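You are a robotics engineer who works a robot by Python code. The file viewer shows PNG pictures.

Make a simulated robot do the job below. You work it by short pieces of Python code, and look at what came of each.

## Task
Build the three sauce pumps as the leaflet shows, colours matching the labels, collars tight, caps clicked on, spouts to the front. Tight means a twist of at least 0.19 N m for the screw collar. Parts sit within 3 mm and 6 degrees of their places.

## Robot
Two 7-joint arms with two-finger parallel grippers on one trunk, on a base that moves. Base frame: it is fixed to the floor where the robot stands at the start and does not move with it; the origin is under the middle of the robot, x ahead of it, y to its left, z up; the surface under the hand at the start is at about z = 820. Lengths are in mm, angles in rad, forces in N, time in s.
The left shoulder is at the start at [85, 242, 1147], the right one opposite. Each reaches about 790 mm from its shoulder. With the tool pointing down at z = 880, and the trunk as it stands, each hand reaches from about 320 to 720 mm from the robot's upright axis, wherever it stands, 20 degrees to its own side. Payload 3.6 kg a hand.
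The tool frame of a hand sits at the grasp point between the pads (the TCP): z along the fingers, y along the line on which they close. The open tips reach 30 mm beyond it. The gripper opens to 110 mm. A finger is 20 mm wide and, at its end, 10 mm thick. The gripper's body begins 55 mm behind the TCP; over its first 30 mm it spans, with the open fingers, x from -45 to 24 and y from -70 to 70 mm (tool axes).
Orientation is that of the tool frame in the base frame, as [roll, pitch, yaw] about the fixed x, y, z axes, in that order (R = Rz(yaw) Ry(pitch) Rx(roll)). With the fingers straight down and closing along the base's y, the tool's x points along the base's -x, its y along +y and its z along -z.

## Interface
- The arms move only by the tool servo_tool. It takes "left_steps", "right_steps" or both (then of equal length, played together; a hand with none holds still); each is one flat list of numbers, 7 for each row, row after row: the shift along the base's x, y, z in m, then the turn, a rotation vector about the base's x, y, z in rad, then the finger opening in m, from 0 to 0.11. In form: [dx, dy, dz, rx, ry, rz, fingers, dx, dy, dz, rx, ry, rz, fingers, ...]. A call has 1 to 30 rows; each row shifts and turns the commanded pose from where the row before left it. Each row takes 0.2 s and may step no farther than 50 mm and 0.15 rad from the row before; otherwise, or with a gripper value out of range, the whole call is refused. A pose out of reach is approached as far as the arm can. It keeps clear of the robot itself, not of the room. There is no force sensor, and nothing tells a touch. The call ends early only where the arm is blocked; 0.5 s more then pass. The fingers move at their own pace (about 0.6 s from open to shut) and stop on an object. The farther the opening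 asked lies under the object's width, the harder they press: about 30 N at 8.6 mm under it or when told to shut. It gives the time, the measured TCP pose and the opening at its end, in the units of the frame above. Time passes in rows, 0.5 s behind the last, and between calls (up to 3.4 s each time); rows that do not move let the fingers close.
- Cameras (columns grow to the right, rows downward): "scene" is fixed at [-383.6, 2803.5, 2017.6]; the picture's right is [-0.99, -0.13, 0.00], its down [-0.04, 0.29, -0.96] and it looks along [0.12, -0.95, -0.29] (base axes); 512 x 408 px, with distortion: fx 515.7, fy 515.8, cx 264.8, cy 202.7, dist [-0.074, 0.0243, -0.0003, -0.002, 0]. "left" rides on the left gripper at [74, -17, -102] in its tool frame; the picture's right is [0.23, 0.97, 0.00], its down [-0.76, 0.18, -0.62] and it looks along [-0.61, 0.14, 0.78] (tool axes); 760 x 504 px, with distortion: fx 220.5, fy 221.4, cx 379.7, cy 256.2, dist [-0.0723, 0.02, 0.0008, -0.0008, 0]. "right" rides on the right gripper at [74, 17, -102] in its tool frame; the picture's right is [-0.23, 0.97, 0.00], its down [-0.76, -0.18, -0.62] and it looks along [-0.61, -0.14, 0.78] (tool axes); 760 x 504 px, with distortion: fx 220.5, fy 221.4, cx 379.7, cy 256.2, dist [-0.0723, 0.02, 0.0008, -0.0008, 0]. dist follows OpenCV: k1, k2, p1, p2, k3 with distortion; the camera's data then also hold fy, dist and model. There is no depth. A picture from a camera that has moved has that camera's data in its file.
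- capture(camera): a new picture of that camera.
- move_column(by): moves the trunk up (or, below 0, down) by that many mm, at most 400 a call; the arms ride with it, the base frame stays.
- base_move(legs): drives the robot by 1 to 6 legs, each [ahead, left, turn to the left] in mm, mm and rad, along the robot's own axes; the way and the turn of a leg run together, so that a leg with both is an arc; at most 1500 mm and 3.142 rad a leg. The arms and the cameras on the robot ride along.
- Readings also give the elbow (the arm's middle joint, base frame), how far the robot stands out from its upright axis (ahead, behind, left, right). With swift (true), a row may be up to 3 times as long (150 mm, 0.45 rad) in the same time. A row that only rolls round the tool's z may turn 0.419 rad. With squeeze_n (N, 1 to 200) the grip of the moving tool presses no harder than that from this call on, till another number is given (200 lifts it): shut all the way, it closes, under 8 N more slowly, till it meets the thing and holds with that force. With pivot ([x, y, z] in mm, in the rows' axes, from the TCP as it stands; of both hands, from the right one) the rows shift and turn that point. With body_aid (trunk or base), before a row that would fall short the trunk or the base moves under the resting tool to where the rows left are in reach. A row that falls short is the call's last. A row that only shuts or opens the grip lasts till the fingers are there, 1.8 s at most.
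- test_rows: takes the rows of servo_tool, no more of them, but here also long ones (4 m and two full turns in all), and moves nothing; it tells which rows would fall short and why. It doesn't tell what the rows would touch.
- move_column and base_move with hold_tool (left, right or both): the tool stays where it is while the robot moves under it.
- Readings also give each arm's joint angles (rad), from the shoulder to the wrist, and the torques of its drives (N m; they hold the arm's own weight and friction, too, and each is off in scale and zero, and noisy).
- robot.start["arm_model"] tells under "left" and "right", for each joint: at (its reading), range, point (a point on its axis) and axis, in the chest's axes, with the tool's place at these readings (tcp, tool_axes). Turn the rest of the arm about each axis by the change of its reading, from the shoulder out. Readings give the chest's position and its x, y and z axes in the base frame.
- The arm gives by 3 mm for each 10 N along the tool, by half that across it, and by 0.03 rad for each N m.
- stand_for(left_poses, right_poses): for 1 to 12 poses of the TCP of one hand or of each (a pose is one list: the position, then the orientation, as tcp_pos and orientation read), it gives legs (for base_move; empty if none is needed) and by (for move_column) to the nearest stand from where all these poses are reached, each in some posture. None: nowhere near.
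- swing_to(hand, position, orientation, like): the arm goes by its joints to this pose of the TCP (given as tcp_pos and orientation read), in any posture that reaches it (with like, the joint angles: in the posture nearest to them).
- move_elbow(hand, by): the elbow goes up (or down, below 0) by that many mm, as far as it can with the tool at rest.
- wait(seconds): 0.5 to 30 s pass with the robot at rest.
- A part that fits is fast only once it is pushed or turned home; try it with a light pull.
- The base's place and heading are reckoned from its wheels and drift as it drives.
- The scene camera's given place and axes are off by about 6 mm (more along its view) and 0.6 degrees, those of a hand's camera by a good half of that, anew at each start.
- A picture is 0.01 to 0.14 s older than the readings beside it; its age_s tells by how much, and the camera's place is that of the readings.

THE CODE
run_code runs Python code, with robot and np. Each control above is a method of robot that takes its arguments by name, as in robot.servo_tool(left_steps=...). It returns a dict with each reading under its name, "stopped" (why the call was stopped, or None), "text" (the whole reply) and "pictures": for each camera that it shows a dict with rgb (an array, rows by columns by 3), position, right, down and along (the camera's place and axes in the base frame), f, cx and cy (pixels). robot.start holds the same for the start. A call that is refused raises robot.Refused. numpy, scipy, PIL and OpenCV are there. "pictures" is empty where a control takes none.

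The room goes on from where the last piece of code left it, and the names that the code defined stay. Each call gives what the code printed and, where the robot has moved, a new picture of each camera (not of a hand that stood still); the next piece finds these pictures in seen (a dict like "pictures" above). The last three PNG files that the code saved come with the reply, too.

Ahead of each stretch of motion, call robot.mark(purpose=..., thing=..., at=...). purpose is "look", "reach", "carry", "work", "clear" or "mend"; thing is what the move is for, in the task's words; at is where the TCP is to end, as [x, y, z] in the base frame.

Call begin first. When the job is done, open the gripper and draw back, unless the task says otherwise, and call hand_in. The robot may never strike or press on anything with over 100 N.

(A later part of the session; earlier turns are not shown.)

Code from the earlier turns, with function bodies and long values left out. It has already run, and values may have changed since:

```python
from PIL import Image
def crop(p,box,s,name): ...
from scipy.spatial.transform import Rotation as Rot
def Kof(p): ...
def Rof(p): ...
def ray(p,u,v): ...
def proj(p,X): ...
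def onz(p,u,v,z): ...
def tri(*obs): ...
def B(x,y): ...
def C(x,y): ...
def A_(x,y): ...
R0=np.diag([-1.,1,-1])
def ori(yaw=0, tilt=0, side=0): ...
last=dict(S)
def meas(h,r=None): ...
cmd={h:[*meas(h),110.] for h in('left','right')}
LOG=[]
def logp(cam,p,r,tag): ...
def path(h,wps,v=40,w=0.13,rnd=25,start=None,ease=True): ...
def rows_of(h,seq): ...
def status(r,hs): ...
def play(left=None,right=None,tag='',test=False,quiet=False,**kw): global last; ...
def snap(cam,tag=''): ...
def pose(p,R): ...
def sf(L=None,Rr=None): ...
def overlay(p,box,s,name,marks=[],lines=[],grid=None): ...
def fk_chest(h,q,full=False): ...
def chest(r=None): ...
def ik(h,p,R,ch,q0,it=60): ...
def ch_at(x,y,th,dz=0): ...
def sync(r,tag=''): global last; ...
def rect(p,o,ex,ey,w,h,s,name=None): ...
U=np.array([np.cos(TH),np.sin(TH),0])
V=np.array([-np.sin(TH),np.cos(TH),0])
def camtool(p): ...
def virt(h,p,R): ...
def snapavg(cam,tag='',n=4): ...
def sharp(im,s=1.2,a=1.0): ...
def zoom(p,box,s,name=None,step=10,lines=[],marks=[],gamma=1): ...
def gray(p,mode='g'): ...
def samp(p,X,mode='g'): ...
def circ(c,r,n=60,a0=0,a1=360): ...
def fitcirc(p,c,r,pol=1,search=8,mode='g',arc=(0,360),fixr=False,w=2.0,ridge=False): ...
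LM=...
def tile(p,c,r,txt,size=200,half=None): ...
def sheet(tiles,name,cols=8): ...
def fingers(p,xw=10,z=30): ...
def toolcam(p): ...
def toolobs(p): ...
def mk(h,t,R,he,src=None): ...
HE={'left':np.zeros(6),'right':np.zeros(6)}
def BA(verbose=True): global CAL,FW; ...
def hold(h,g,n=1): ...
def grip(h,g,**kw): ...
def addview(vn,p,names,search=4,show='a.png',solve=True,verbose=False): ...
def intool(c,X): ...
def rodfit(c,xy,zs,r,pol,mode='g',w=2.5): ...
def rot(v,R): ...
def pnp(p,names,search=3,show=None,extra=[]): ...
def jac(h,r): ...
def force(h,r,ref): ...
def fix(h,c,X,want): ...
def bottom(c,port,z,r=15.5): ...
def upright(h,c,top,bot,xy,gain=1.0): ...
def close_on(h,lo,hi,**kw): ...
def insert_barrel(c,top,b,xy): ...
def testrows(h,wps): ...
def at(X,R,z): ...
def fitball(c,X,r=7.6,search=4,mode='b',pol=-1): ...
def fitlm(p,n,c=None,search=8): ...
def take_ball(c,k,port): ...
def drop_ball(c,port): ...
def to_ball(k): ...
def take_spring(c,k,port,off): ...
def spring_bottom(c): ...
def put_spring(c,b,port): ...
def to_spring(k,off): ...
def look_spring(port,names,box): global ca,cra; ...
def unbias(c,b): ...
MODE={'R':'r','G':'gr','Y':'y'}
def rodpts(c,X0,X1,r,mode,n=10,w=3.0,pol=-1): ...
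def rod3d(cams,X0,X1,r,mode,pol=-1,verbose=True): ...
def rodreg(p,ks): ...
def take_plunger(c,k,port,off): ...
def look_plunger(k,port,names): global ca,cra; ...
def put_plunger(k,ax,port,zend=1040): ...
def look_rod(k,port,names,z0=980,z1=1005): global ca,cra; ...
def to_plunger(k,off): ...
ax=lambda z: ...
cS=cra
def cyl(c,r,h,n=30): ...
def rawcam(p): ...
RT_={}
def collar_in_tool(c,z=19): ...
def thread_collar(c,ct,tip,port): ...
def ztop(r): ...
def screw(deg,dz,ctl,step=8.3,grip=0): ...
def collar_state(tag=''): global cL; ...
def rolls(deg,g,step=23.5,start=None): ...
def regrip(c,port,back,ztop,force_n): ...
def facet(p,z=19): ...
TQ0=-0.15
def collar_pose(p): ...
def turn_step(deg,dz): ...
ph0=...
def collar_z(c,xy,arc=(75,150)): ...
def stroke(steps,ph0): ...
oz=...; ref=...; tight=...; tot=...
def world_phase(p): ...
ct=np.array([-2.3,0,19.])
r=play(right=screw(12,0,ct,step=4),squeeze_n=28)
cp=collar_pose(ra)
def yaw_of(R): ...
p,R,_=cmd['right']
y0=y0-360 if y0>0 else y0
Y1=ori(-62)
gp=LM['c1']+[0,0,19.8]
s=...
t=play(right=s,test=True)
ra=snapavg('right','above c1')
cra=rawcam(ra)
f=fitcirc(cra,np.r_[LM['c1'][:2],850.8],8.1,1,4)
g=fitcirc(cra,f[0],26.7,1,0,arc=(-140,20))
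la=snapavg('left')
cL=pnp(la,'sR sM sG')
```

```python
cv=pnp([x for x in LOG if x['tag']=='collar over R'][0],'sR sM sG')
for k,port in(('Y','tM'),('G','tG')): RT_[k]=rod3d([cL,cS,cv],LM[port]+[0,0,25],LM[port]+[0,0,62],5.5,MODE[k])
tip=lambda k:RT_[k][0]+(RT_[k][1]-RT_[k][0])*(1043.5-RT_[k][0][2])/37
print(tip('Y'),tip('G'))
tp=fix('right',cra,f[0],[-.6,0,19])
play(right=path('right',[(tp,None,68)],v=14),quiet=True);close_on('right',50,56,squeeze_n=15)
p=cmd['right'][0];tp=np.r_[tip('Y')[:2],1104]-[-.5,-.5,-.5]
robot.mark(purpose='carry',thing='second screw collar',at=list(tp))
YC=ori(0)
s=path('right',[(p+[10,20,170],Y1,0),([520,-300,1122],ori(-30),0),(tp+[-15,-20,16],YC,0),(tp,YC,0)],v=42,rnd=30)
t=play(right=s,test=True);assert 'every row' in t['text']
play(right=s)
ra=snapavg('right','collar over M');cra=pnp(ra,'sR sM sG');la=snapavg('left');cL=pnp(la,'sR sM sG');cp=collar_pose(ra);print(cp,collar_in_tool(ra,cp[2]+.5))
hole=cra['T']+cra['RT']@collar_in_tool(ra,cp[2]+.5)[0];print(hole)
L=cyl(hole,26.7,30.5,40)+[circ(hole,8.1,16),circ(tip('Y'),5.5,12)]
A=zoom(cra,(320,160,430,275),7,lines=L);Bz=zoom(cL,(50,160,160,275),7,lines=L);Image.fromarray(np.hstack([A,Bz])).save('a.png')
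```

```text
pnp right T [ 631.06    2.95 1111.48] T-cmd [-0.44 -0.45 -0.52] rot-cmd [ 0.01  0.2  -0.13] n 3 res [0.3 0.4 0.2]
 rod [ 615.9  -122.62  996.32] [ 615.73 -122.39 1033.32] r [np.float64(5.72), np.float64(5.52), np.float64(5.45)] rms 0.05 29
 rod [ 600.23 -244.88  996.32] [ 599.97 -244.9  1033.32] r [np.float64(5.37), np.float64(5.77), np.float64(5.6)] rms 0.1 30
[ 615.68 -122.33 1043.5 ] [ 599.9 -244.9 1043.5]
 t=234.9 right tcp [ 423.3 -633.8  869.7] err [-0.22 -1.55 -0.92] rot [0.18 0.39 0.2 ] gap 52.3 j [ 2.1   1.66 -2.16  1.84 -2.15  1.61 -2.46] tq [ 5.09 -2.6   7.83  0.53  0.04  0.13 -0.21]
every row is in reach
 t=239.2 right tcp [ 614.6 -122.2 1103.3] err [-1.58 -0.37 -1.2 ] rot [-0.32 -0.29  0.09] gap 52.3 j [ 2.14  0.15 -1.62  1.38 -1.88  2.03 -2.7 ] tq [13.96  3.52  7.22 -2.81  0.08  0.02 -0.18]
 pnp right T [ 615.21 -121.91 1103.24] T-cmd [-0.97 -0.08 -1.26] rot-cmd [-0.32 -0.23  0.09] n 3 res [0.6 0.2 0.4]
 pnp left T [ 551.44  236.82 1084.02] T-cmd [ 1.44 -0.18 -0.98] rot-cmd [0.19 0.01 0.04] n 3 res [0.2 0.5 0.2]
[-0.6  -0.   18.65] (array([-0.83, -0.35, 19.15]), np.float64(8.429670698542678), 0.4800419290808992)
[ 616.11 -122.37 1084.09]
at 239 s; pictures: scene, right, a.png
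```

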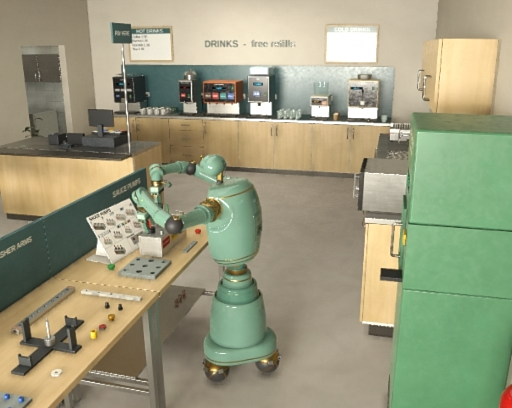

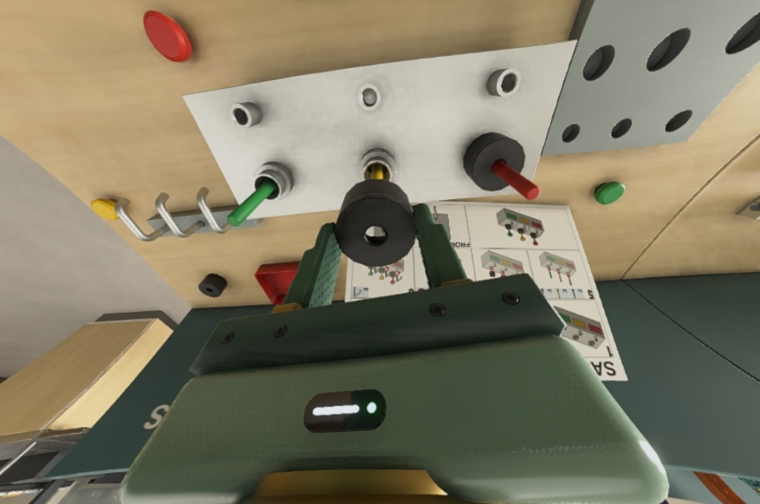

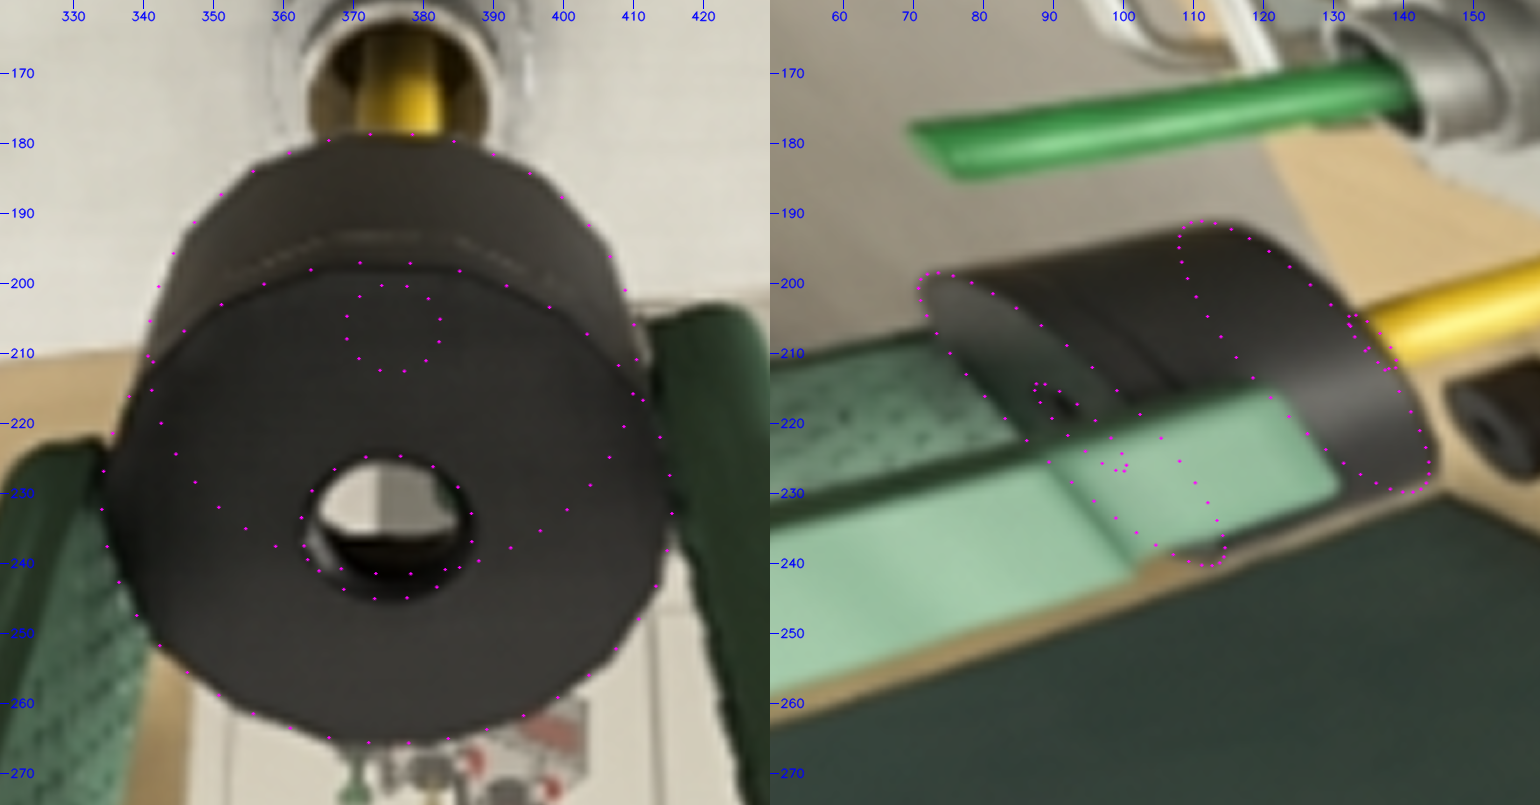

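```python
ct=np.array([-.8,-.2,19.1])
def thread_collar(c,ct,tip_):
    ref=last;p,R,_=cmd['right'];oz=c['T'][2]-p[2];hole=c['T']+c['RT']@ct
    R2=rot(-np.degrees(Rot.from_matrix(c['RT']@R.T).as_rotvec())*[1,1,0],R)
    q=p[:2]+(np.array(tip_)[:2]-hole[:2]);zc=lambda ztop:ztop+ct[2]-oz
    s=path('right',[(np.r_[q,zc(1054)],R2,0)],v=14,rnd=5)+[(np.r_[q,zc(z)],R2,0) for z in(1049,1044,1038)]
    r=play(right=s);F=force('right',r,ref);print('F',F)
    rb=snapavg('right','threaded');zoom(rb,(330,180,420,280),6,'b.png')
    assert r['right_tcp_pos'][2]-cmd['right'][0][2]-oz<3.5 and F[2]>-6
    return rb
def set_collar(rb,port,names):
    global oz,ref,cra,hole
    c=pnp(rb,names);hole=c['T']+c['RT']@ct;p,R,_=cmd['right'];oz=c['T'][2]-p[2]
    q=p[:2]+(LM[port][:2]-hole[:2]);play(right=path('right',[(np.r_[q,990+ct[2]-oz],R,0)],v=18),quiet=True)
    c=pnp(snapavg('right'),names);hole=c['T']+c['RT']@ct;p,R,_=cmd['right'];oz=c['T'][2]-p[2];print(hole,LM[port]);ref=last
    q=p[:2]+(LM[port][:2]-hole[:2])*.9
    r=play(right=[(np.r_[q,z+ct[2]-oz],R,0) for z in(988.5,986.5,983.5,980)]);print('F',force('right',r,ref))
    ra=snapavg('right');cra=pnp(ra,names);cp=collar_pose(ra);print('in tool',cp,'world',cra['T']+cra['RT']@cp,cra['T']+cra['RT']@ct)
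rb=thread_collar(cra,ct,tip('Y'))
set_collar(rb,'pM','sR sM sG')
la=snapavg('left');cL=pnp(la,'sR sM sG');print('   bottom z',collar_z(cL,LM['pM']))
```

```text
t=241.0 right tcp [ 614.5 -123.7 1056.8] err [-1.27 -1.75 -1.56] rot [-0.35 -0.11  0.15] gap 52.3 j [ 2.02  0.17 -1.61  1.45 -1.96  1.97 -2.63] tq [14.43  2.91  7.61 -1.58  0.03  0.1  -0.18]
F [-4.66 -0.34  0.32 -0.08 -0.85  0.  ]
 pnp right T [ 615.37 -122.5  1056.15] T-cmd [-0.4  -0.55 -2.21] rot-cmd [-0.34 -0.12  0.17] n 3 res [0.2 0.3 0.6]
 pnp right T [ 614.51 -121.62 1009.19] T-cmd [-0.43 -0.87 -2.12] rot-cmd [ 0.15 -0.01  0.18] n 3 res [0.4 0.5 0.6]
[ 615.23 -121.66  990.09] [ 615.3  -121.5   951.96]
 t=243.2 right tcp [ 614.4 -121.4 1003.3] err [-0.59 -0.8   2.08] rot [ 0.17 -0.17  0.15] gap 52.3 j [ 1.92  0.18 -1.64  1.5  -2.    1.87 -2.55] tq [10.31  1.86  5.1  -0.09  0.37  0.15 -0.1 ]
F [-4.67 -2.1  -8.92  0.7  -0.62 -0.1 ]
 pnp right T [ 614.34 -121.98 1002.9 ] T-cmd [-0.65 -1.39  1.68] rot-cmd [ 0.13 -0.22  0.16] n 3 res [0.6 0.5 0.4]
in tool [-0.39 -0.09 18.65] world [ 614.73 -121.93  984.24] [ 615.13 -122.03  983.8 ]
 pnp left T [ 551.16  236.25 1083.83] T-cmd [ 1.16 -0.75 -1.17] rot-cmd [ 0.15 -0.05  0.04] n 3 res [0.2 0.7 0.3]
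   bottom z (np.float64(952.1), np.float64(2.08))
at 243 s; pictures: scene, right, b.png
```

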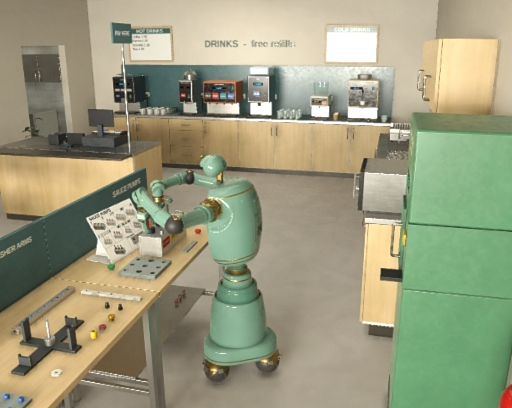

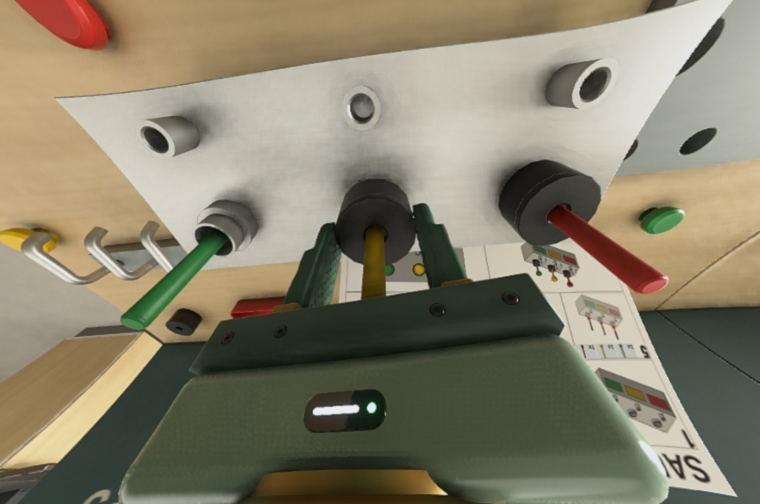

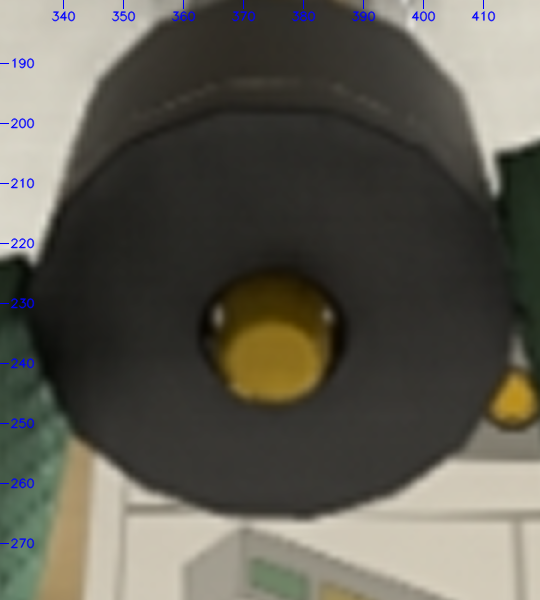

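```python
def spin(deg,step=17):
    s=rolls(8,0,8);s+=rolls(deg-16,0,step,start=s[-1]);s+=rolls(8,0,8,start=s[-1]);return s
def after(names,port):
    global cra
    ra=snapavg('right');cra=pnp(ra,names);cp=collar_pose(ra);W=cra['T']+cra['RT']@cp;r=last
    print(f"  j7 {r['right_joint angles'][6]:.2f} tq7 {r['right_joint torques'][6]:.2f} gap {r['right_finger_gap']} facet {facet(ra,cp[2])} in tool",cp,'top',W);return W
def regrip2(c,W,back,force_n=15):
    p,R,_=cmd['right'];q=p[:2]+(W[:2]-c['T'][:2]);z=W[2]+18.4-oz
    s=[(np.r_[p[:2],z],R,0),(np.r_[p[:2],z],R,66)];play(right=s,quiet=True);assert last['right_finger_gap']>62
    s=[(np.r_[q,z],R,66)];s+=rolls(-back,66,start=s[0]);play(right=s,quiet=True);close_on('right',50,56,squeeze_n=force_n)
def preload(dz): 
    p,R,_=cmd['right'];return [(p-[0,0,dz],R,0)]
def pre_spin(deg,dz):
    s=preload(dz);c0=cmd['right'];cmd['right']=list(s[0]);s+=spin(deg);cmd['right']=c0;return s
robot.mark(purpose='work',thing='second screw collar',at=[615,-122,996])
s=spin(300);t=play(right=s,test=True);assert 'every row' in t['text']
play(right=s,quiet=True);W=after('sM','pM');tot=300
assert W[2]<983.4 and last['right_joint torques'][6]<0.03
for k in range(2):
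    regrip2(cra,W,300);play(right=pre_spin(300,1.8),quiet=True);W=after('sM','pM');tot+=300
    if last['right_joint torques'][6]>0.03: break
print(tot)
```

```text
every row is in reach
 pnp right T [ 614.47 -122.04 1000.45] T-cmd [-0.52 -1.45 -0.77] rot-cmd [ 0.02 -0.42  0.33] n 1 res [0.5]
  j7 2.48 tq7 -0.22 gap 51.9 facet (13.1, 0.03) in tool [-0.11 -0.1  18.28] top [ 614.68 -121.89  982.17]
 t=252.9 right tcp [ 613.7 -122.5 1000.6] err [-1.5  -2.06 -2.09] rot [0.06 0.11 0.26] gap 52.0 j [ 2.04  0.16 -1.8   1.49 -1.78  1.7  -2.5 ] tq [15.23  2.26  7.61 -3.05 -0.21 -0.08 -0.19]
 pnp right T [ 614.32 -123.5   998.46] T-cmd [-0.88 -3.05 -2.43] rot-cmd [-0.15 -0.32  0.2 ] n 1 res [0.7]
  j7 2.50 tq7 -0.10 gap 52.0 facet (13.2, 0.25) in tool [-0.75 -0.13 18.43] top [ 614.82 -122.86  980.03]
 t=262.6 right tcp [ 615.7 -121.5  999.6] err [-0.01 -1.69 -0.95] rot [-0.23 -0.34  0.21] gap 52.0 j [ 2.03  0.16 -1.8   1.49 -1.8   1.7  -2.5 ] tq [13.33  1.25  7.7  -1.52  0.53  0.16 -0.14]
 pnp right T [ 614.98 -121.88  996.3 ] T-cmd [-0.73 -2.07 -2.45] rot-cmd [-0.06 -0.29  0.24] n 1 res [0.5]
  j7 2.52 tq7 -0.11 gap 52.0 facet (6.8, 0.19) in tool [ 0.79 -0.16 18.61] top [ 614.74 -122.56  977.69]
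900
at 267 s; pictures: scene, right
```

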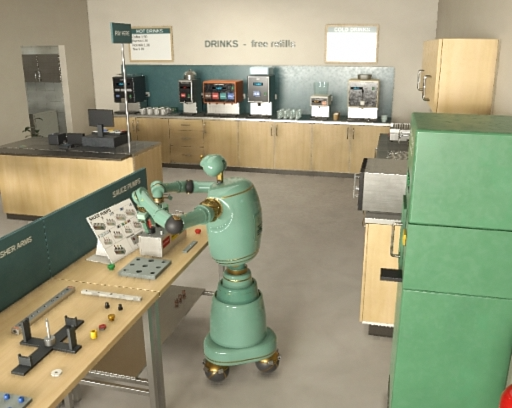

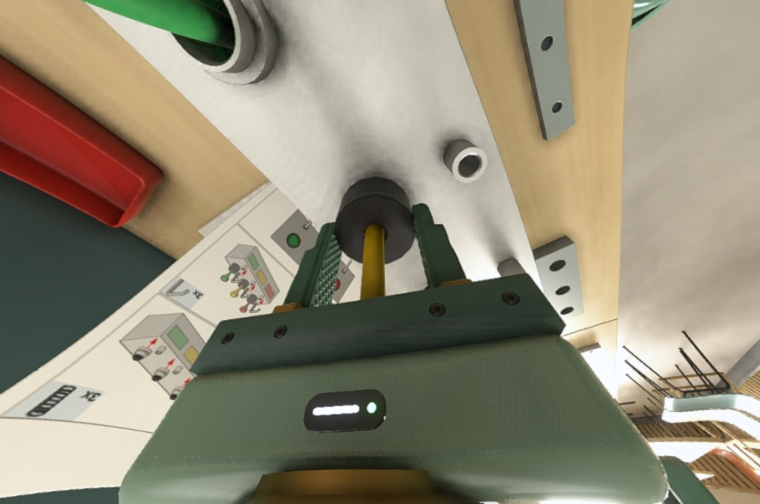

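```python
def finish(first):
    play(right=pre_spin(first,1.2),quiet=True);tot=first
    for k in range(8):
        tq=last['right_joint torques'][6]-TQ0;lag=np.degrees(Rot.from_matrix(meas('right')[1]@cmd['right'][1].T).as_rotvec())[2]
        ra=snapavg('right');print(tot,'twist',round(tq,2),'lag',lag.round(2),'j7',last['right_joint angles'][6],'world phase',world_phase(ra),'in tool',collar_pose(ra))
        if tq>0.33 or last['right_joint angles'][6]>2.5: break
        a=10 if tq>0.15 else 26
        play(right=rolls(a,0,9),quiet=True);tot+=a
    return ra
regrip2(cra,W,300,22);ra=finish(125)
cra=pnp(ra,'sM') if False else rawcam(ra);print(cra['T']+cra['RT']@collar_pose(ra))
```

```text
t=272.2 right tcp [ 615.  -122.2  996.5] err [-0.47 -1.71 -1.71] rot [-0.05  0.06  0.03] gap 52.0 j [ 2.04  0.16 -1.82  1.49 -1.77  1.67 -2.49] tq [14.82  2.17  8.15 -1.32  0.41  0.08 -0.16]
125 twist 0.04 lag 0.23 j7 -0.351 world phase 13.5 in tool [ 0.14  0.04 18.67]
151 twist 0.07 lag 0.11 j7 0.089 world phase 6.1 in tool [ 0.07  0.04 18.68]
177 twist 0.01 lag 0.15 j7 0.531 world phase 2.6 in tool [ 0.05  0.04 18.75]
203 twist 0.36 lag 0.65 j7 0.942 world phase 18.3 in tool [-1.74  0.06 18.76]
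[ 614.17 -121.08  976.89]
at 278 s; pictures: scene, right
```

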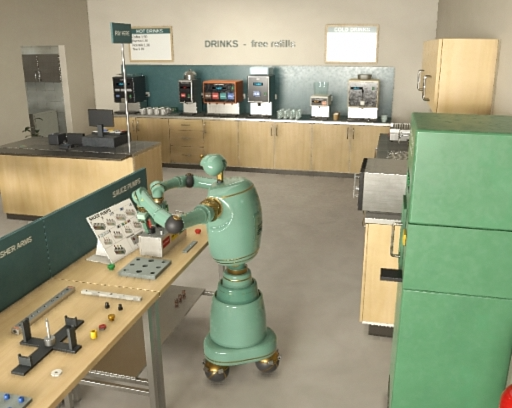

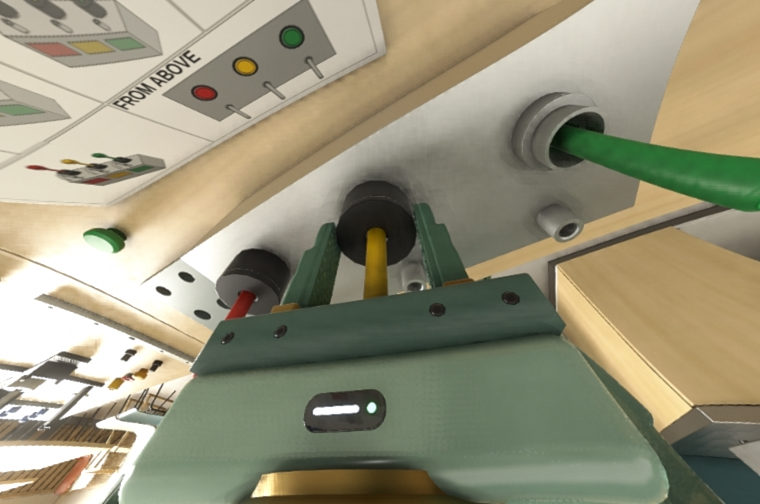

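```python
def snug():
    r=play(right=rolls(7,0,3.5),squeeze_n=27,quiet=True);ra=snapavg('right')
    lag=np.degrees(Rot.from_matrix(meas('right')[1]@cmd['right'][1].T).as_rotvec())[2]
    print('twist',round(r['right_joint torques'][6]-TQ0,2),'lag',lag.round(2),'world phase',world_phase(ra))
snug()
# plan the stand for the far collar
print(last['robot x, y, heading'])
for th,ub,vb in((25,140,-270),(30,135,-250),(35,135,-230),(40,130,-210),(45,130,-190)):
    b=ub*U+vb*V;ch=ch_at(b[0],b[1],th-6.8)
    for yaw in(-60,):
        print(th,ub,vb,b[:2],*[ik('right',LM['c3']+[0,0,z],ori(yaw),ch,[1.7,1,-1.8,1.,-1.9,1.5,-2.5])[:3] for z in(19,110)])
print(robot.stand_for(right_poses=[pose(LM['c3']+[0,0,19],ori(-60)),pose(LM['c3']+[0,0,110],ori(-60))])['text'])
```

```text
twist 0.2 lag 0.49 world phase 17.9
[118.1, -65.8, -0.121]
25 140 -270 [ 107.05 -284.68] (array([ 1.65,  0.81, -1.77,  0.63, -1.87,  1.61, -2.45]), np.float64(1.632702903446565e-13), np.float64(4.023055589076605e-14)) (array([ 1.87,  0.85, -1.86,  0.72, -1.93,  1.81, -2.49]), np.float64(1.8198773652309366e-13), np.float64(1.2772802218145644e-14))
30 135 -250 [ 104.45 -264.23] (array([ 1.64,  1.  , -1.75,  0.72, -1.88,  1.6 , -2.46]), np.float64(1.1368683772161603e-13), np.float64(5.067176424914948e-14)) (array([ 1.9 ,  1.04, -1.85,  0.8 , -1.98,  1.82, -2.52]), np.float64(4.148011930546553e-13), np.float64(2.4713827450121876e-14))
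35 135 -230 [ 106.82 -244.37] (array([ 1.6 ,  1.19, -1.7 ,  0.8 , -1.9 ,  1.6 , -2.48]), np.float64(1.5305558938321453e-13), np.float64(2.1261719566761158e-14)) (array([ 1.91,  1.24, -1.82,  0.87, -2.05,  1.85, -2.56]), np.float64(2.8421709430404007e-13), np.float64(3.1469334016795035e-14))
40 130 -210 [ 104.22 -223.92] (array([ 1.52,  1.34, -1.63,  0.78, -1.88,  1.59, -2.56]), np.float64(2.7408903977723625e-13), np.float64(1.4266216641802e-14)) (array([ 1.9 ,  1.38, -1.76,  0.85, -2.12,  1.89, -2.66]), np.float64(1.2789769243681803e-13), np.float64(2.20531442134462e-14))
45 130 -190 [ 106.59 -204.06] (array([ 1.37,  1.47, -1.53,  0.75, -1.8 ,  1.57, -2.64]), np.float64(3.1776437161565096e-13), np.float64(1.4736169180929093e-14)) (array([ 1.72,  1.54, -1.51,  0.83, -2.21,  1.93, -2.76]), np.float64(3.0611117876642906e-13), np.float64(3.0046799434375205e-14))
legs: [[150.0, -225.0, 0.0], [0.0, 0.0, 0.524]]
by: 100.0
at 278 s; pictures: scene, right
```

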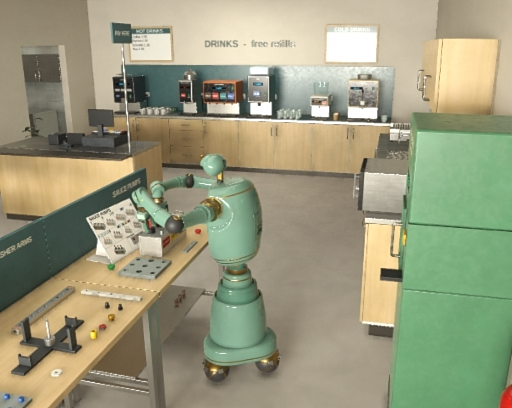

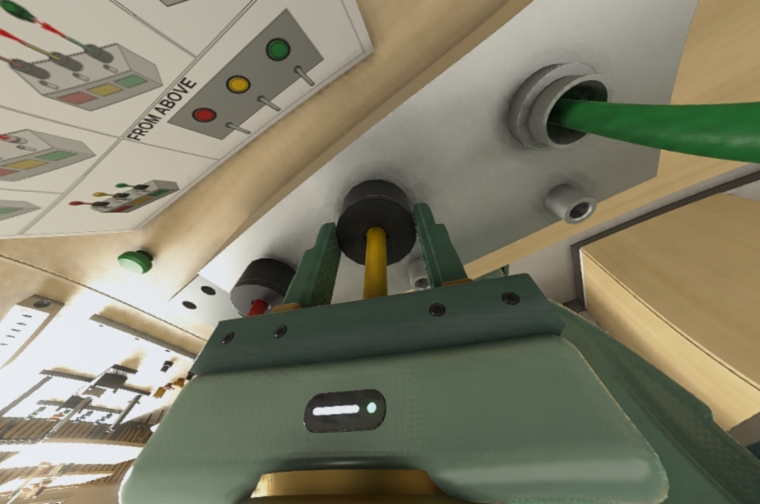

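```python
for k in range(2):
    r=play(right=rolls(7,0,3.5),squeeze_n=32,quiet=True);ra=snapavg('right')
    lag=np.degrees(Rot.from_matrix(meas('right')[1]@cmd['right'][1].T).as_rotvec())[2];tq=r['right_joint torques'][6]-TQ0
    print('twist',round(tq,2),'lag',lag.round(2),'world phase',world_phase(ra),collar_pose(ra),r['right_finger_gap'])
    if tq>0.4: break
```

```text
twist 0.92 lag 1.59 world phase 18.0 [-0.01 -0.02 18.68] 51.7
at 279 s; pictures: scene, right
```

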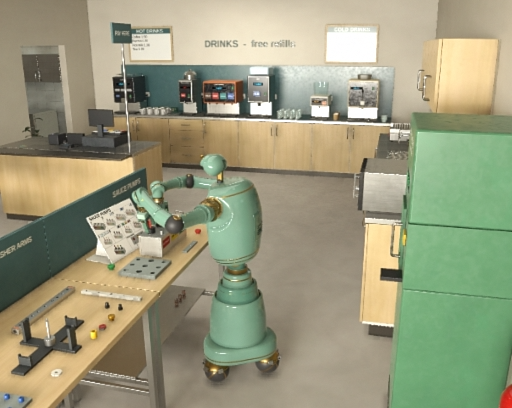

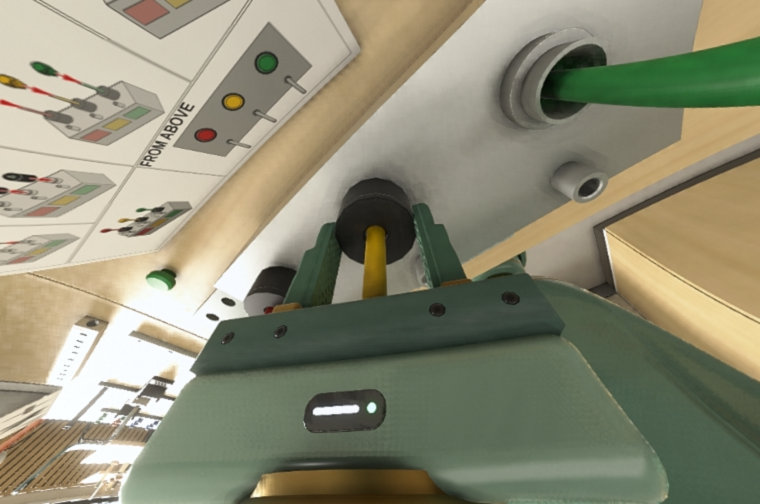

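```python
robot.mark(purpose='clear',thing='second screw collar',at=list(cmd['right'][0]+[0,0,110]))
play(right=hold('right',72),quiet=True);assert last['right_finger_gap']>65
p,R,_=cmd['right'];y0=yaw_of(R);y0=y0-360 if y0>0 else y0;print(y0)
s=path('right',[(np.r_[p[:2],1122],ori(y0+15),74),([570,-380,1110],ori((y0-90)/2),74),([560,-610,1030],ori(-90),74)],v=46,rnd=24)
t=play(right=s,test=True);assert 'every row' in t['text']
robot.mark(purpose='reach',thing='third screw collar',at=[750,-560,1030])
play(right=s)
chA=chest()
r=robot.base_move(legs=[[-65,-244,0.524]]);print(r['text']);sync(r)
ra=snapavg('right','B');cra=rawcam(ra);print(proj(cra,LM['c3']))
```

```text
-216.99962113227332
every row is in reach
 t=284.0 right tcp [ 559.4 -610.8 1028.4] err [-0.6 -0.8 -1.6] rot [-0.06  0.15  0.18] gap 74.4 j [ 2.25  1.2  -2.02  1.45 -2.05  1.96 -2.12] tq [10.66 -3.59  7.13 -1.17 -0.1   0.03 -0.13]
time_s: 286.2
left_tcp_pos: [309.7, 167.2, 1084.8]
left_orientation: [-2.792, 0.0, -2.779]
left_finger_gap: 60.3
left_joint angles: [1.915, 1.428, -1.363, 2.002, 2.77, -2.103, 1.339]
left_joint torques: [8.88, -2.49, 6.48, -2.38, 0.43, 0.43, 0.09]
left_elbow: [13.8, 251.5, 1166.9]
right_tcp_pos: [747.1, -557.1, 1029.2]
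right_orientation: [-3.141, 0.005, 2.107]
right_finger_gap: 74.4
right_joint angles: [2.25, 1.201, -2.023, 1.456, -2.047, 1.963, -2.114]
right_joint torques: [10.61, -3.88, 7.56, -0.95, -0.04, 0.12, -0.15]
right_elbow: [499.8, -705.8, 1204.3]
trunk travel left (down, up): [-266.0, 498.0]
robot x, y, heading: [95.2, -312.3, 0.418]
stands out: [558.0, 287.0, 613.0, 587.0]
chest position: [153.2, -284.3, 1152.9]
chest axes: [[0.8993, 0.3981, -0.181], [-0.4049, 0.9144, -0.0006], [0.1652, 0.0738, 0.9835]]
[[422.12 212.64]]
at 286 s; pictures: scene, right, left
```

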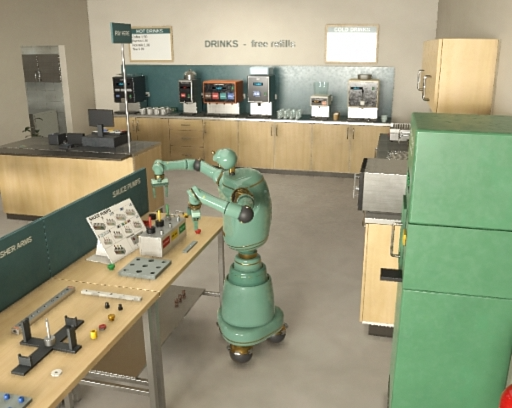

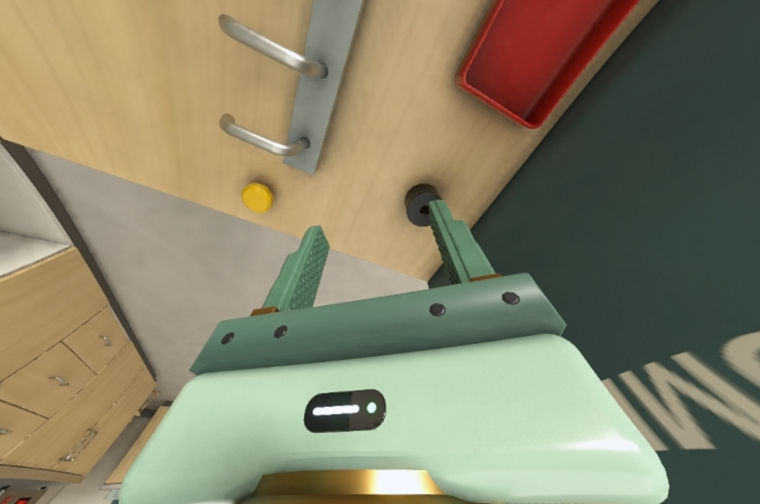

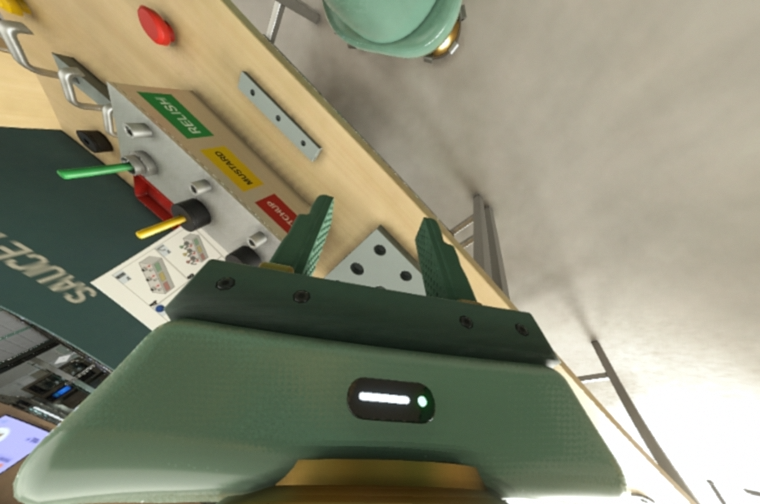

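```python
rB=ra;cB=cra
for uv in((428,282),(480,220),(600,75)): X=onz(cra,*uv,820);print(X,X@U,X@V)
f=fitcirc(cra,np.r_[LM['c3'][:2],850.8],26.7,1,8,arc=(180,330),fixr=True);print(f,f[0]@U,f[0]@V)
X3=f[0]
for yaw in(-60,-75,-90):
    print(yaw,testrows('right',[(X3+[0,0,100],ori(yaw)),(X3+[0,0,19],ori(yaw))]))
zoom(cra,(390,170,460,240),8,'a.png',lines=cyl(X3,26.7,30.5));
```

```text
[ 916.86 -755.28  820.  ] 999.8358753472253 -641.40583855337
[ 936.84 -599.55  820.  ] 1001.2368260165231 -484.4053037711257
[ 963.29 -392.55  820.  ] 1002.9961979095149 -275.728380836796
(array([ 831.31, -598.32,  850.8 ]), 26.7, 0.20970896610729553) 896.3082175591251 -495.6778757416499
-60 every row is in reach
-75 every row is in reach
-90 every row is in reach
at 286 s; pictures: scene, a.png
```

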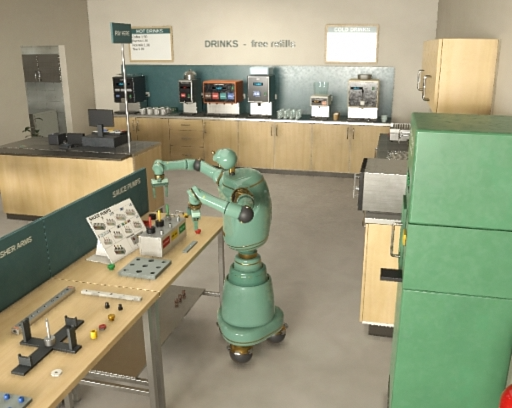

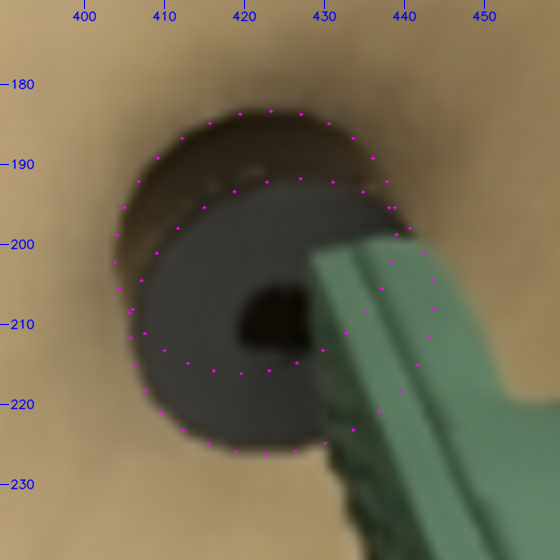

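```python
cc=mk('right',np.zeros(3),np.eye(3),HE['right'])
for uv in((565,337),(190,378),(668,480),(120,495),(527,273)):
    o,d=ray(cc,*uv);print(uv,o+d*(24-o[0])/d[0])
Y3=ori(-42);gp=X3+[0,0,19]
s=path('right',[(gp+[-10,4,95],Y3,74),(gp+[0,0,28],Y3,74)],v=30,rnd=24)
t=play(right=s,test=True);assert 'every row' in t['text']
robot.mark(purpose='reach',thing='third screw collar',at=list(gp))
play(right=s)
ra=snapavg('right','above c3');cra=rawcam(ra);f=fitcirc(cra,X3,8.1,1,4);g=fitcirc(cra,f[0],26.7,1,0,arc=(-120,40));print(f,g,intool(cra,f[0]))
```

```text
(565, 337) [ 24.    51.81 -76.92]
(190, 378) [ 24.   -49.62 -76.46]
(668, 480) [ 24.    51.26 -98.86]
(120, 495) [ 24.   -47.57 -99.  ]
(527, 273) [ 24.    53.56 -56.16]
every row is in reach
 t=288.0 right tcp [ 832.6 -599.4  899.1] err [ 1.29 -1.08  1.3 ] rot [ 0.14  0.02 -0.15] gap 74.4 j [ 1.79  0.95 -1.96  0.79 -1.77  1.6  -2.66] tq [13.06  0.52  5.43 -1.72  0.02  0.03 -0.17]
(array([ 831.69, -599.33,  850.8 ]), np.float64(8.15248004288561), 0.10187261818209681) (array([ 831.57, -599.28,  850.8 ]), np.float64(26.606560933159134), 0.15681385075294213) [ 0.53 -0.96 47.79]
at 288 s; pictures: scene, right
```

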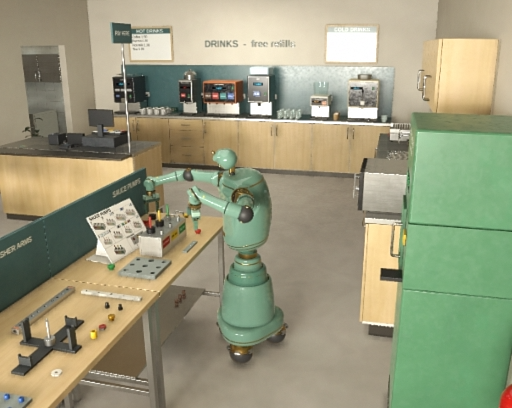

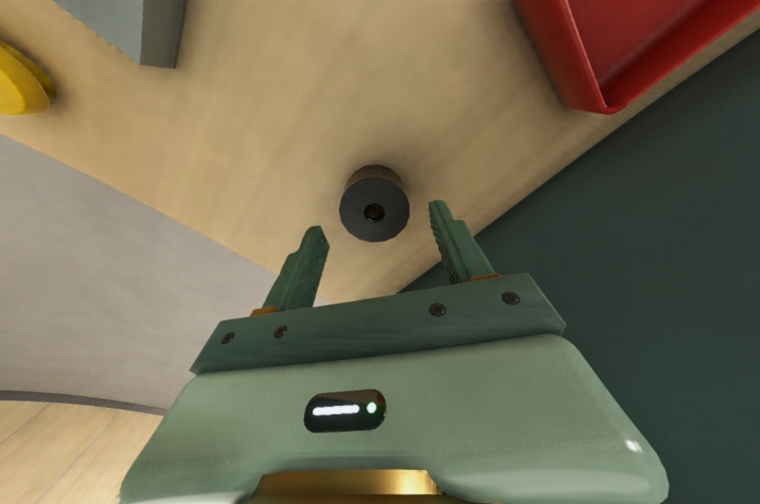

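```python
tp=fix('right',cra,f[0],[-.4,0,19])
play(right=path('right',[(tp,None,68)],v=14),quiet=True);close_on('right',50,56,squeeze_n=15)
p=cmd['right'][0]
robot.mark(purpose='carry',thing='third screw collar',at=[600,-245,1104])
s=path('right',[(p+[-25,12,130],Y3,0),([690,-420,1125],ori(-10),0),([590,-255,1128],ori(26),0)],v=44,rnd=35)
t=play(right=s,test=True);assert 'every row' in t['text']
play(right=s)
r=robot.base_move(legs=[[65,244,-0.524]]);print(r['text']);sync(r)
ra=snapavg('right','A2');la=snapavg('left','A2')
for p in(ra,la):
    c=rawcam(p)
    for n in('sR','sM','sG'): f=fitlm(c,n,search=14);print(p['cam'],n,f[0]-LM[n],round(f[1],1),round(f[2],2))
```

```text
t=290.2 right tcp [ 831.1 -599.5  869.6] err [ 1.14 -1.18  0.59] rot [ 0.09  0.23 -0.03] gap 53.3 j [ 1.72  0.93 -1.93  0.76 -1.74  1.54 -2.65] tq [13.09  1.21  4.75 -2.17  0.07  0.15 -0.17]
every row is in reach
 t=293.7 right tcp [ 589.9 -256.  1128. ] err [-0.1 -1.   0. ] rot [-0.08 -0.04 -0.01] gap 53.5 j [ 2.33  0.59 -1.78  1.71 -1.74  1.98 -2.75] tq [12.16  0.1   7.38 -3.44  0.09  0.04 -0.15]
time_s: 295.6
left_tcp_pos: [547.5, 241.4, 1085.0]
left_orientation: [-2.796, -0.002, 2.971]
left_finger_gap: 60.3
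left_joint angles: [1.92, 1.426, -1.361, 2.0, 2.777, -2.112, 1.344]
left_joint torques: [8.19, -1.33, 6.48, -1.91, 0.18, 0.55, 0.12]
left_elbow: [338.4, 464.8, 1166.1]
right_tcp_pos: [575.4, -264.9, 1128.2]
right_orientation: [-3.141, 0.001, 3.063]
right_finger_gap: 53.5
right_joint angles: [2.325, 0.585, -1.785, 1.712, -1.744, 1.983, -2.744]
right_joint torques: [11.99, 0.49, 7.3, -2.67, 0.02, 0.07, -0.1]
right_elbow: [397.8, -489.1, 1291.3]
trunk travel left (down, up): [-264.0, 499.0]
robot x, y, heading: [120.8, -63.6, -0.12]
stands out: [532.0, 289.0, 611.0, 461.0]
chest position: [183.6, -69.8, 1150.6]
chest axes: [[0.9771, -0.1109, -0.1816], [0.113, 0.9936, 0.001], [0.1803, -0.0215, 0.9834]]
right sR [-1.05  4.79  0.  ] 7.0 0.68
right sM [-1.01  3.52  0.  ] 7.0 0.32
right sG [-0.82  2.62  0.  ] 6.9 0.36
left sR [-1.28  0.49  0.  ] 6.3 0.48
left sM [-1.07  0.21  0.  ] 6.5 0.7
left sG [-0.69 -0.24  0.  ] 6.7 0.5
at 296 s; pictures: scene, right, left
```

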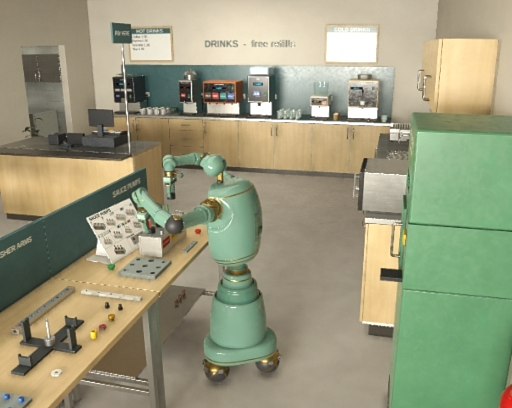

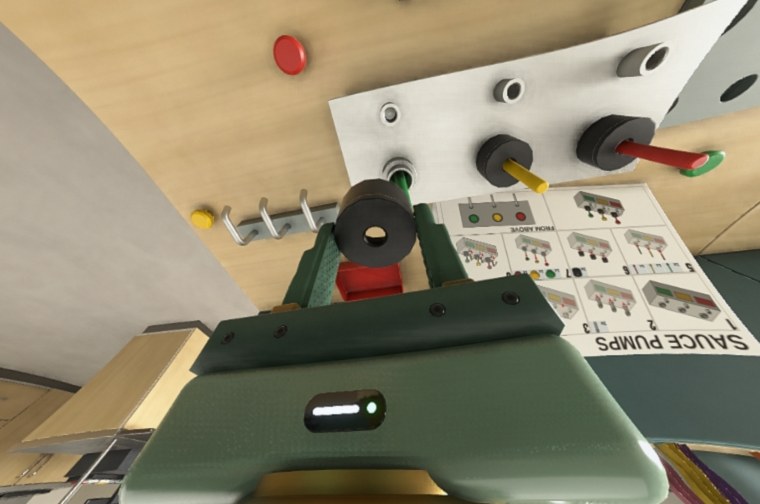

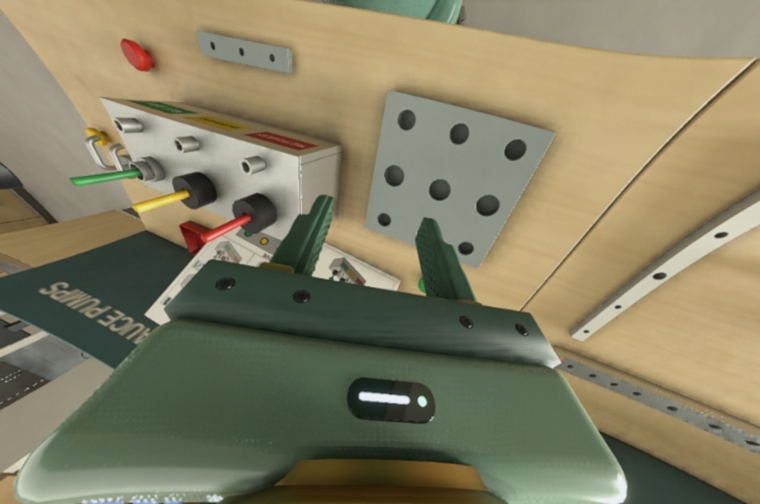

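```python
DRIFT=np.array([-1.,2.0,0]);NLOG=len(LOG)-2
for x in LOG[NLOG:]: x['drift']=DRIFT.copy()
_logp=logp
def logp(cam,p,r,tag):
    d=_logp(cam,p,r,tag);d['drift']=DRIFT.copy();return d
def toolobs(p):
    t,Rt=toolcam(p);return (t+p['tcp'])/2-p.get('drift',0),Rot.from_matrix([Rt,p['R']]).mean().as_matrix()
cra=pnp(ra,'sR sM sG');cL=pnp(la,'sR sM sG')
print(rod3d([cL,cra],LM['tG']+[0,0,12],LM['tG']+[0,0,40],5.5,'gr'))
cp=collar_pose(ra);ct=(cp+[0,0,.5]+collar_in_tool(ra,cp[2]+.5)[0])/2;print(cp,ct)
YC=ori(0);tp=cmd['right'][0]+(np.r_[tip('G')[:2],1104]-cra['T'])+[ct[0],0,0]
robot.mark(purpose='carry',thing='third screw collar',at=list(tp))
s=path('right',[(tp+[0,0,8],YC,0),(tp,YC,0)],v=14,rnd=6)
t=play(right=s,test=True);assert 'every row' in t['text']
play(right=s)
ra=snapavg('right','collar over G');cra=pnp(ra,'sR sM sG');la=snapavg('left');cL=pnp(la,'sR sM sG')
hole=cra['T']+cra['RT']@ct;print(hole,tip('G'))
L=cyl(hole,26.7,30.5,40)+[circ(hole,8.1,16),circ(tip('G'),5.5,12)]
A=zoom(cra,(320,160,430,275),7,lines=L);Bz=zoom(cL,(0,130,110,245),7,lines=L);Image.fromarray(np.hstack([A,Bz])).save('a.png')
```

```text
pnp right T [ 577.53 -266.78 1127.72] T-cmd [ 2.13 -1.88 -0.48] rot-cmd [-0.14 -0.01 -0.04] n 3 res [0.7 0.1 0.5]
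 pnp left T [ 549.09  239.48 1084.58] T-cmd [ 1.59 -1.92 -0.42] rot-cmd [-0.   -0.04 -0.03] n 3 res [0.5 0.4 0.5]
 rod [ 599.99 -241.68  983.32] [ 599.54 -241.28 1011.32] r [np.float64(5.37), np.float64(2.5)] rms 0.1 15
(array([ 599.99, -241.68,  983.32]), array([ 599.54, -241.28, 1011.32]))
[ 0.35  0.16 16.19] [ 0.26 -0.01 16.69]
every row is in reach
 t=296.8 right tcp [ 600.4 -242.1 1104.3] err [ 2.38  0.92 -0.18] rot [-0.15 -0.    0.21] gap 53.5 j [ 2.26  0.5  -1.79  1.64 -1.76  1.92 -2.79] tq [13.84  1.66  7.5  -2.47  0.    0.08 -0.14]
 pnp right T [ 601.17 -244.39 1104.44] T-cmd [ 3.15 -1.37 -0.04] rot-cmd [-0.22 -0.02 -0.04] n 3 res [1.3 0.4 1.5]
 pnp left T [ 548.52  240.84 1084.14] T-cmd [ 1.02 -0.56 -0.86] rot-cmd [-0.08  0.01  0.12] n 3 res [0.7 0.4 0.4]
[ 600.92 -244.47 1087.75] [ 599.9 -244.9 1043.5]
at 297 s; pictures: scene, right, a.png
```

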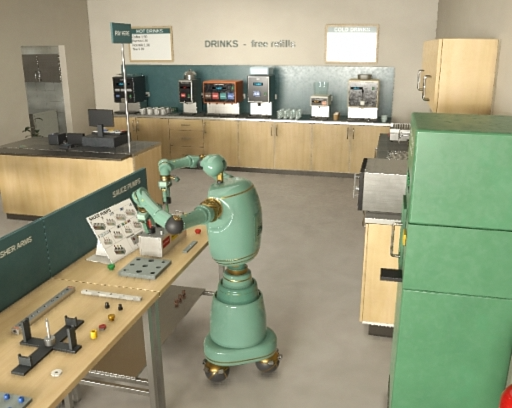

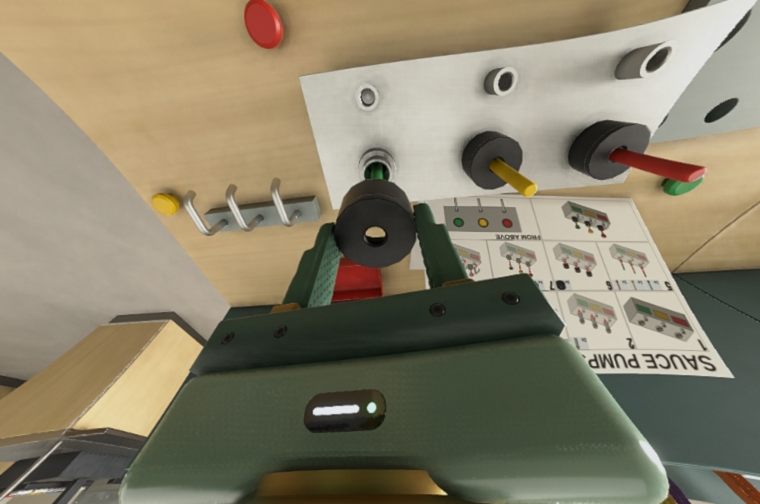

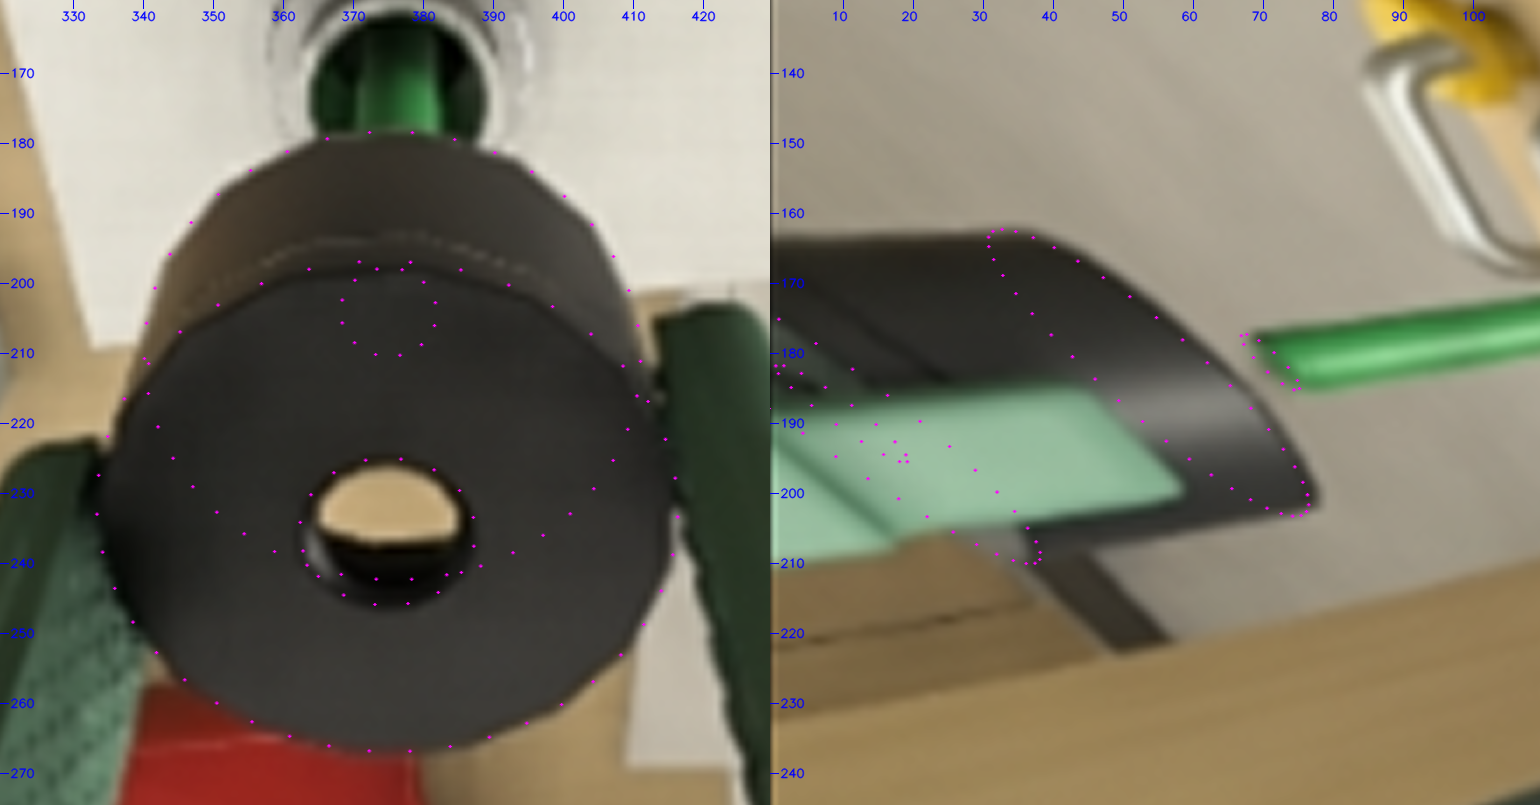

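```python
ct=np.array([0.,0,17.3])
rb=thread_collar(cra,ct,tip('G')+[0,.3,0])
set_collar(rb,'pG','sM sG')
```

```text
t=298.5 right tcp [ 598.  -242.2 1056.8] err [1.26 0.96 1.46] rot [-0.01  0.04  0.26] gap 53.5 j [ 2.16  0.53 -1.8   1.71 -1.8   1.82 -2.7 ] tq [13.7   1.52  7.64 -1.99  0.02  0.07 -0.22]
F [-1.48  0.1  -0.25 -0.01 -0.24  0.08]
 pnp right T [ 599.4  -244.61 1055.63] T-cmd [ 2.66 -1.45  0.29] rot-cmd [-0.03  0.05  0.15] n 2 res [0.6 0.9]
 pnp right T [ 599.07 -245.31 1006.34] T-cmd [ 1.88 -1.25 -0.68] rot-cmd [0.07 0.01 0.16] n 2 res [0.8 0.9]
[ 599.06 -245.22  989.04] [ 599.83 -245.45  951.98]
 t=300.7 right tcp [ 597.9 -242.1 1000.8] err [0.02 2.16 2.82] rot [-0.07 -0.08  0.26] gap 53.6 j [ 2.06  0.54 -1.83  1.75 -1.85  1.72 -2.62] tq [10.16  0.29  5.58 -1.24 -0.03 -0.23 -0.19]
F [ 0.92  2.73 -8.08 -0.16 -0.02  0.01]
 pnp right T [ 599.93 -245.66 1000.84] T-cmd [ 2.06 -1.39  2.87] rot-cmd [-0.06 -0.03  0.11] n 2 res [0.8 1.2]
in tool [ 0.43 -0.07 16.69] world [ 599.51 -245.68  984.15] [ 599.94 -245.61  983.54]
at 301 s; pictures: scene, right, b.png
```

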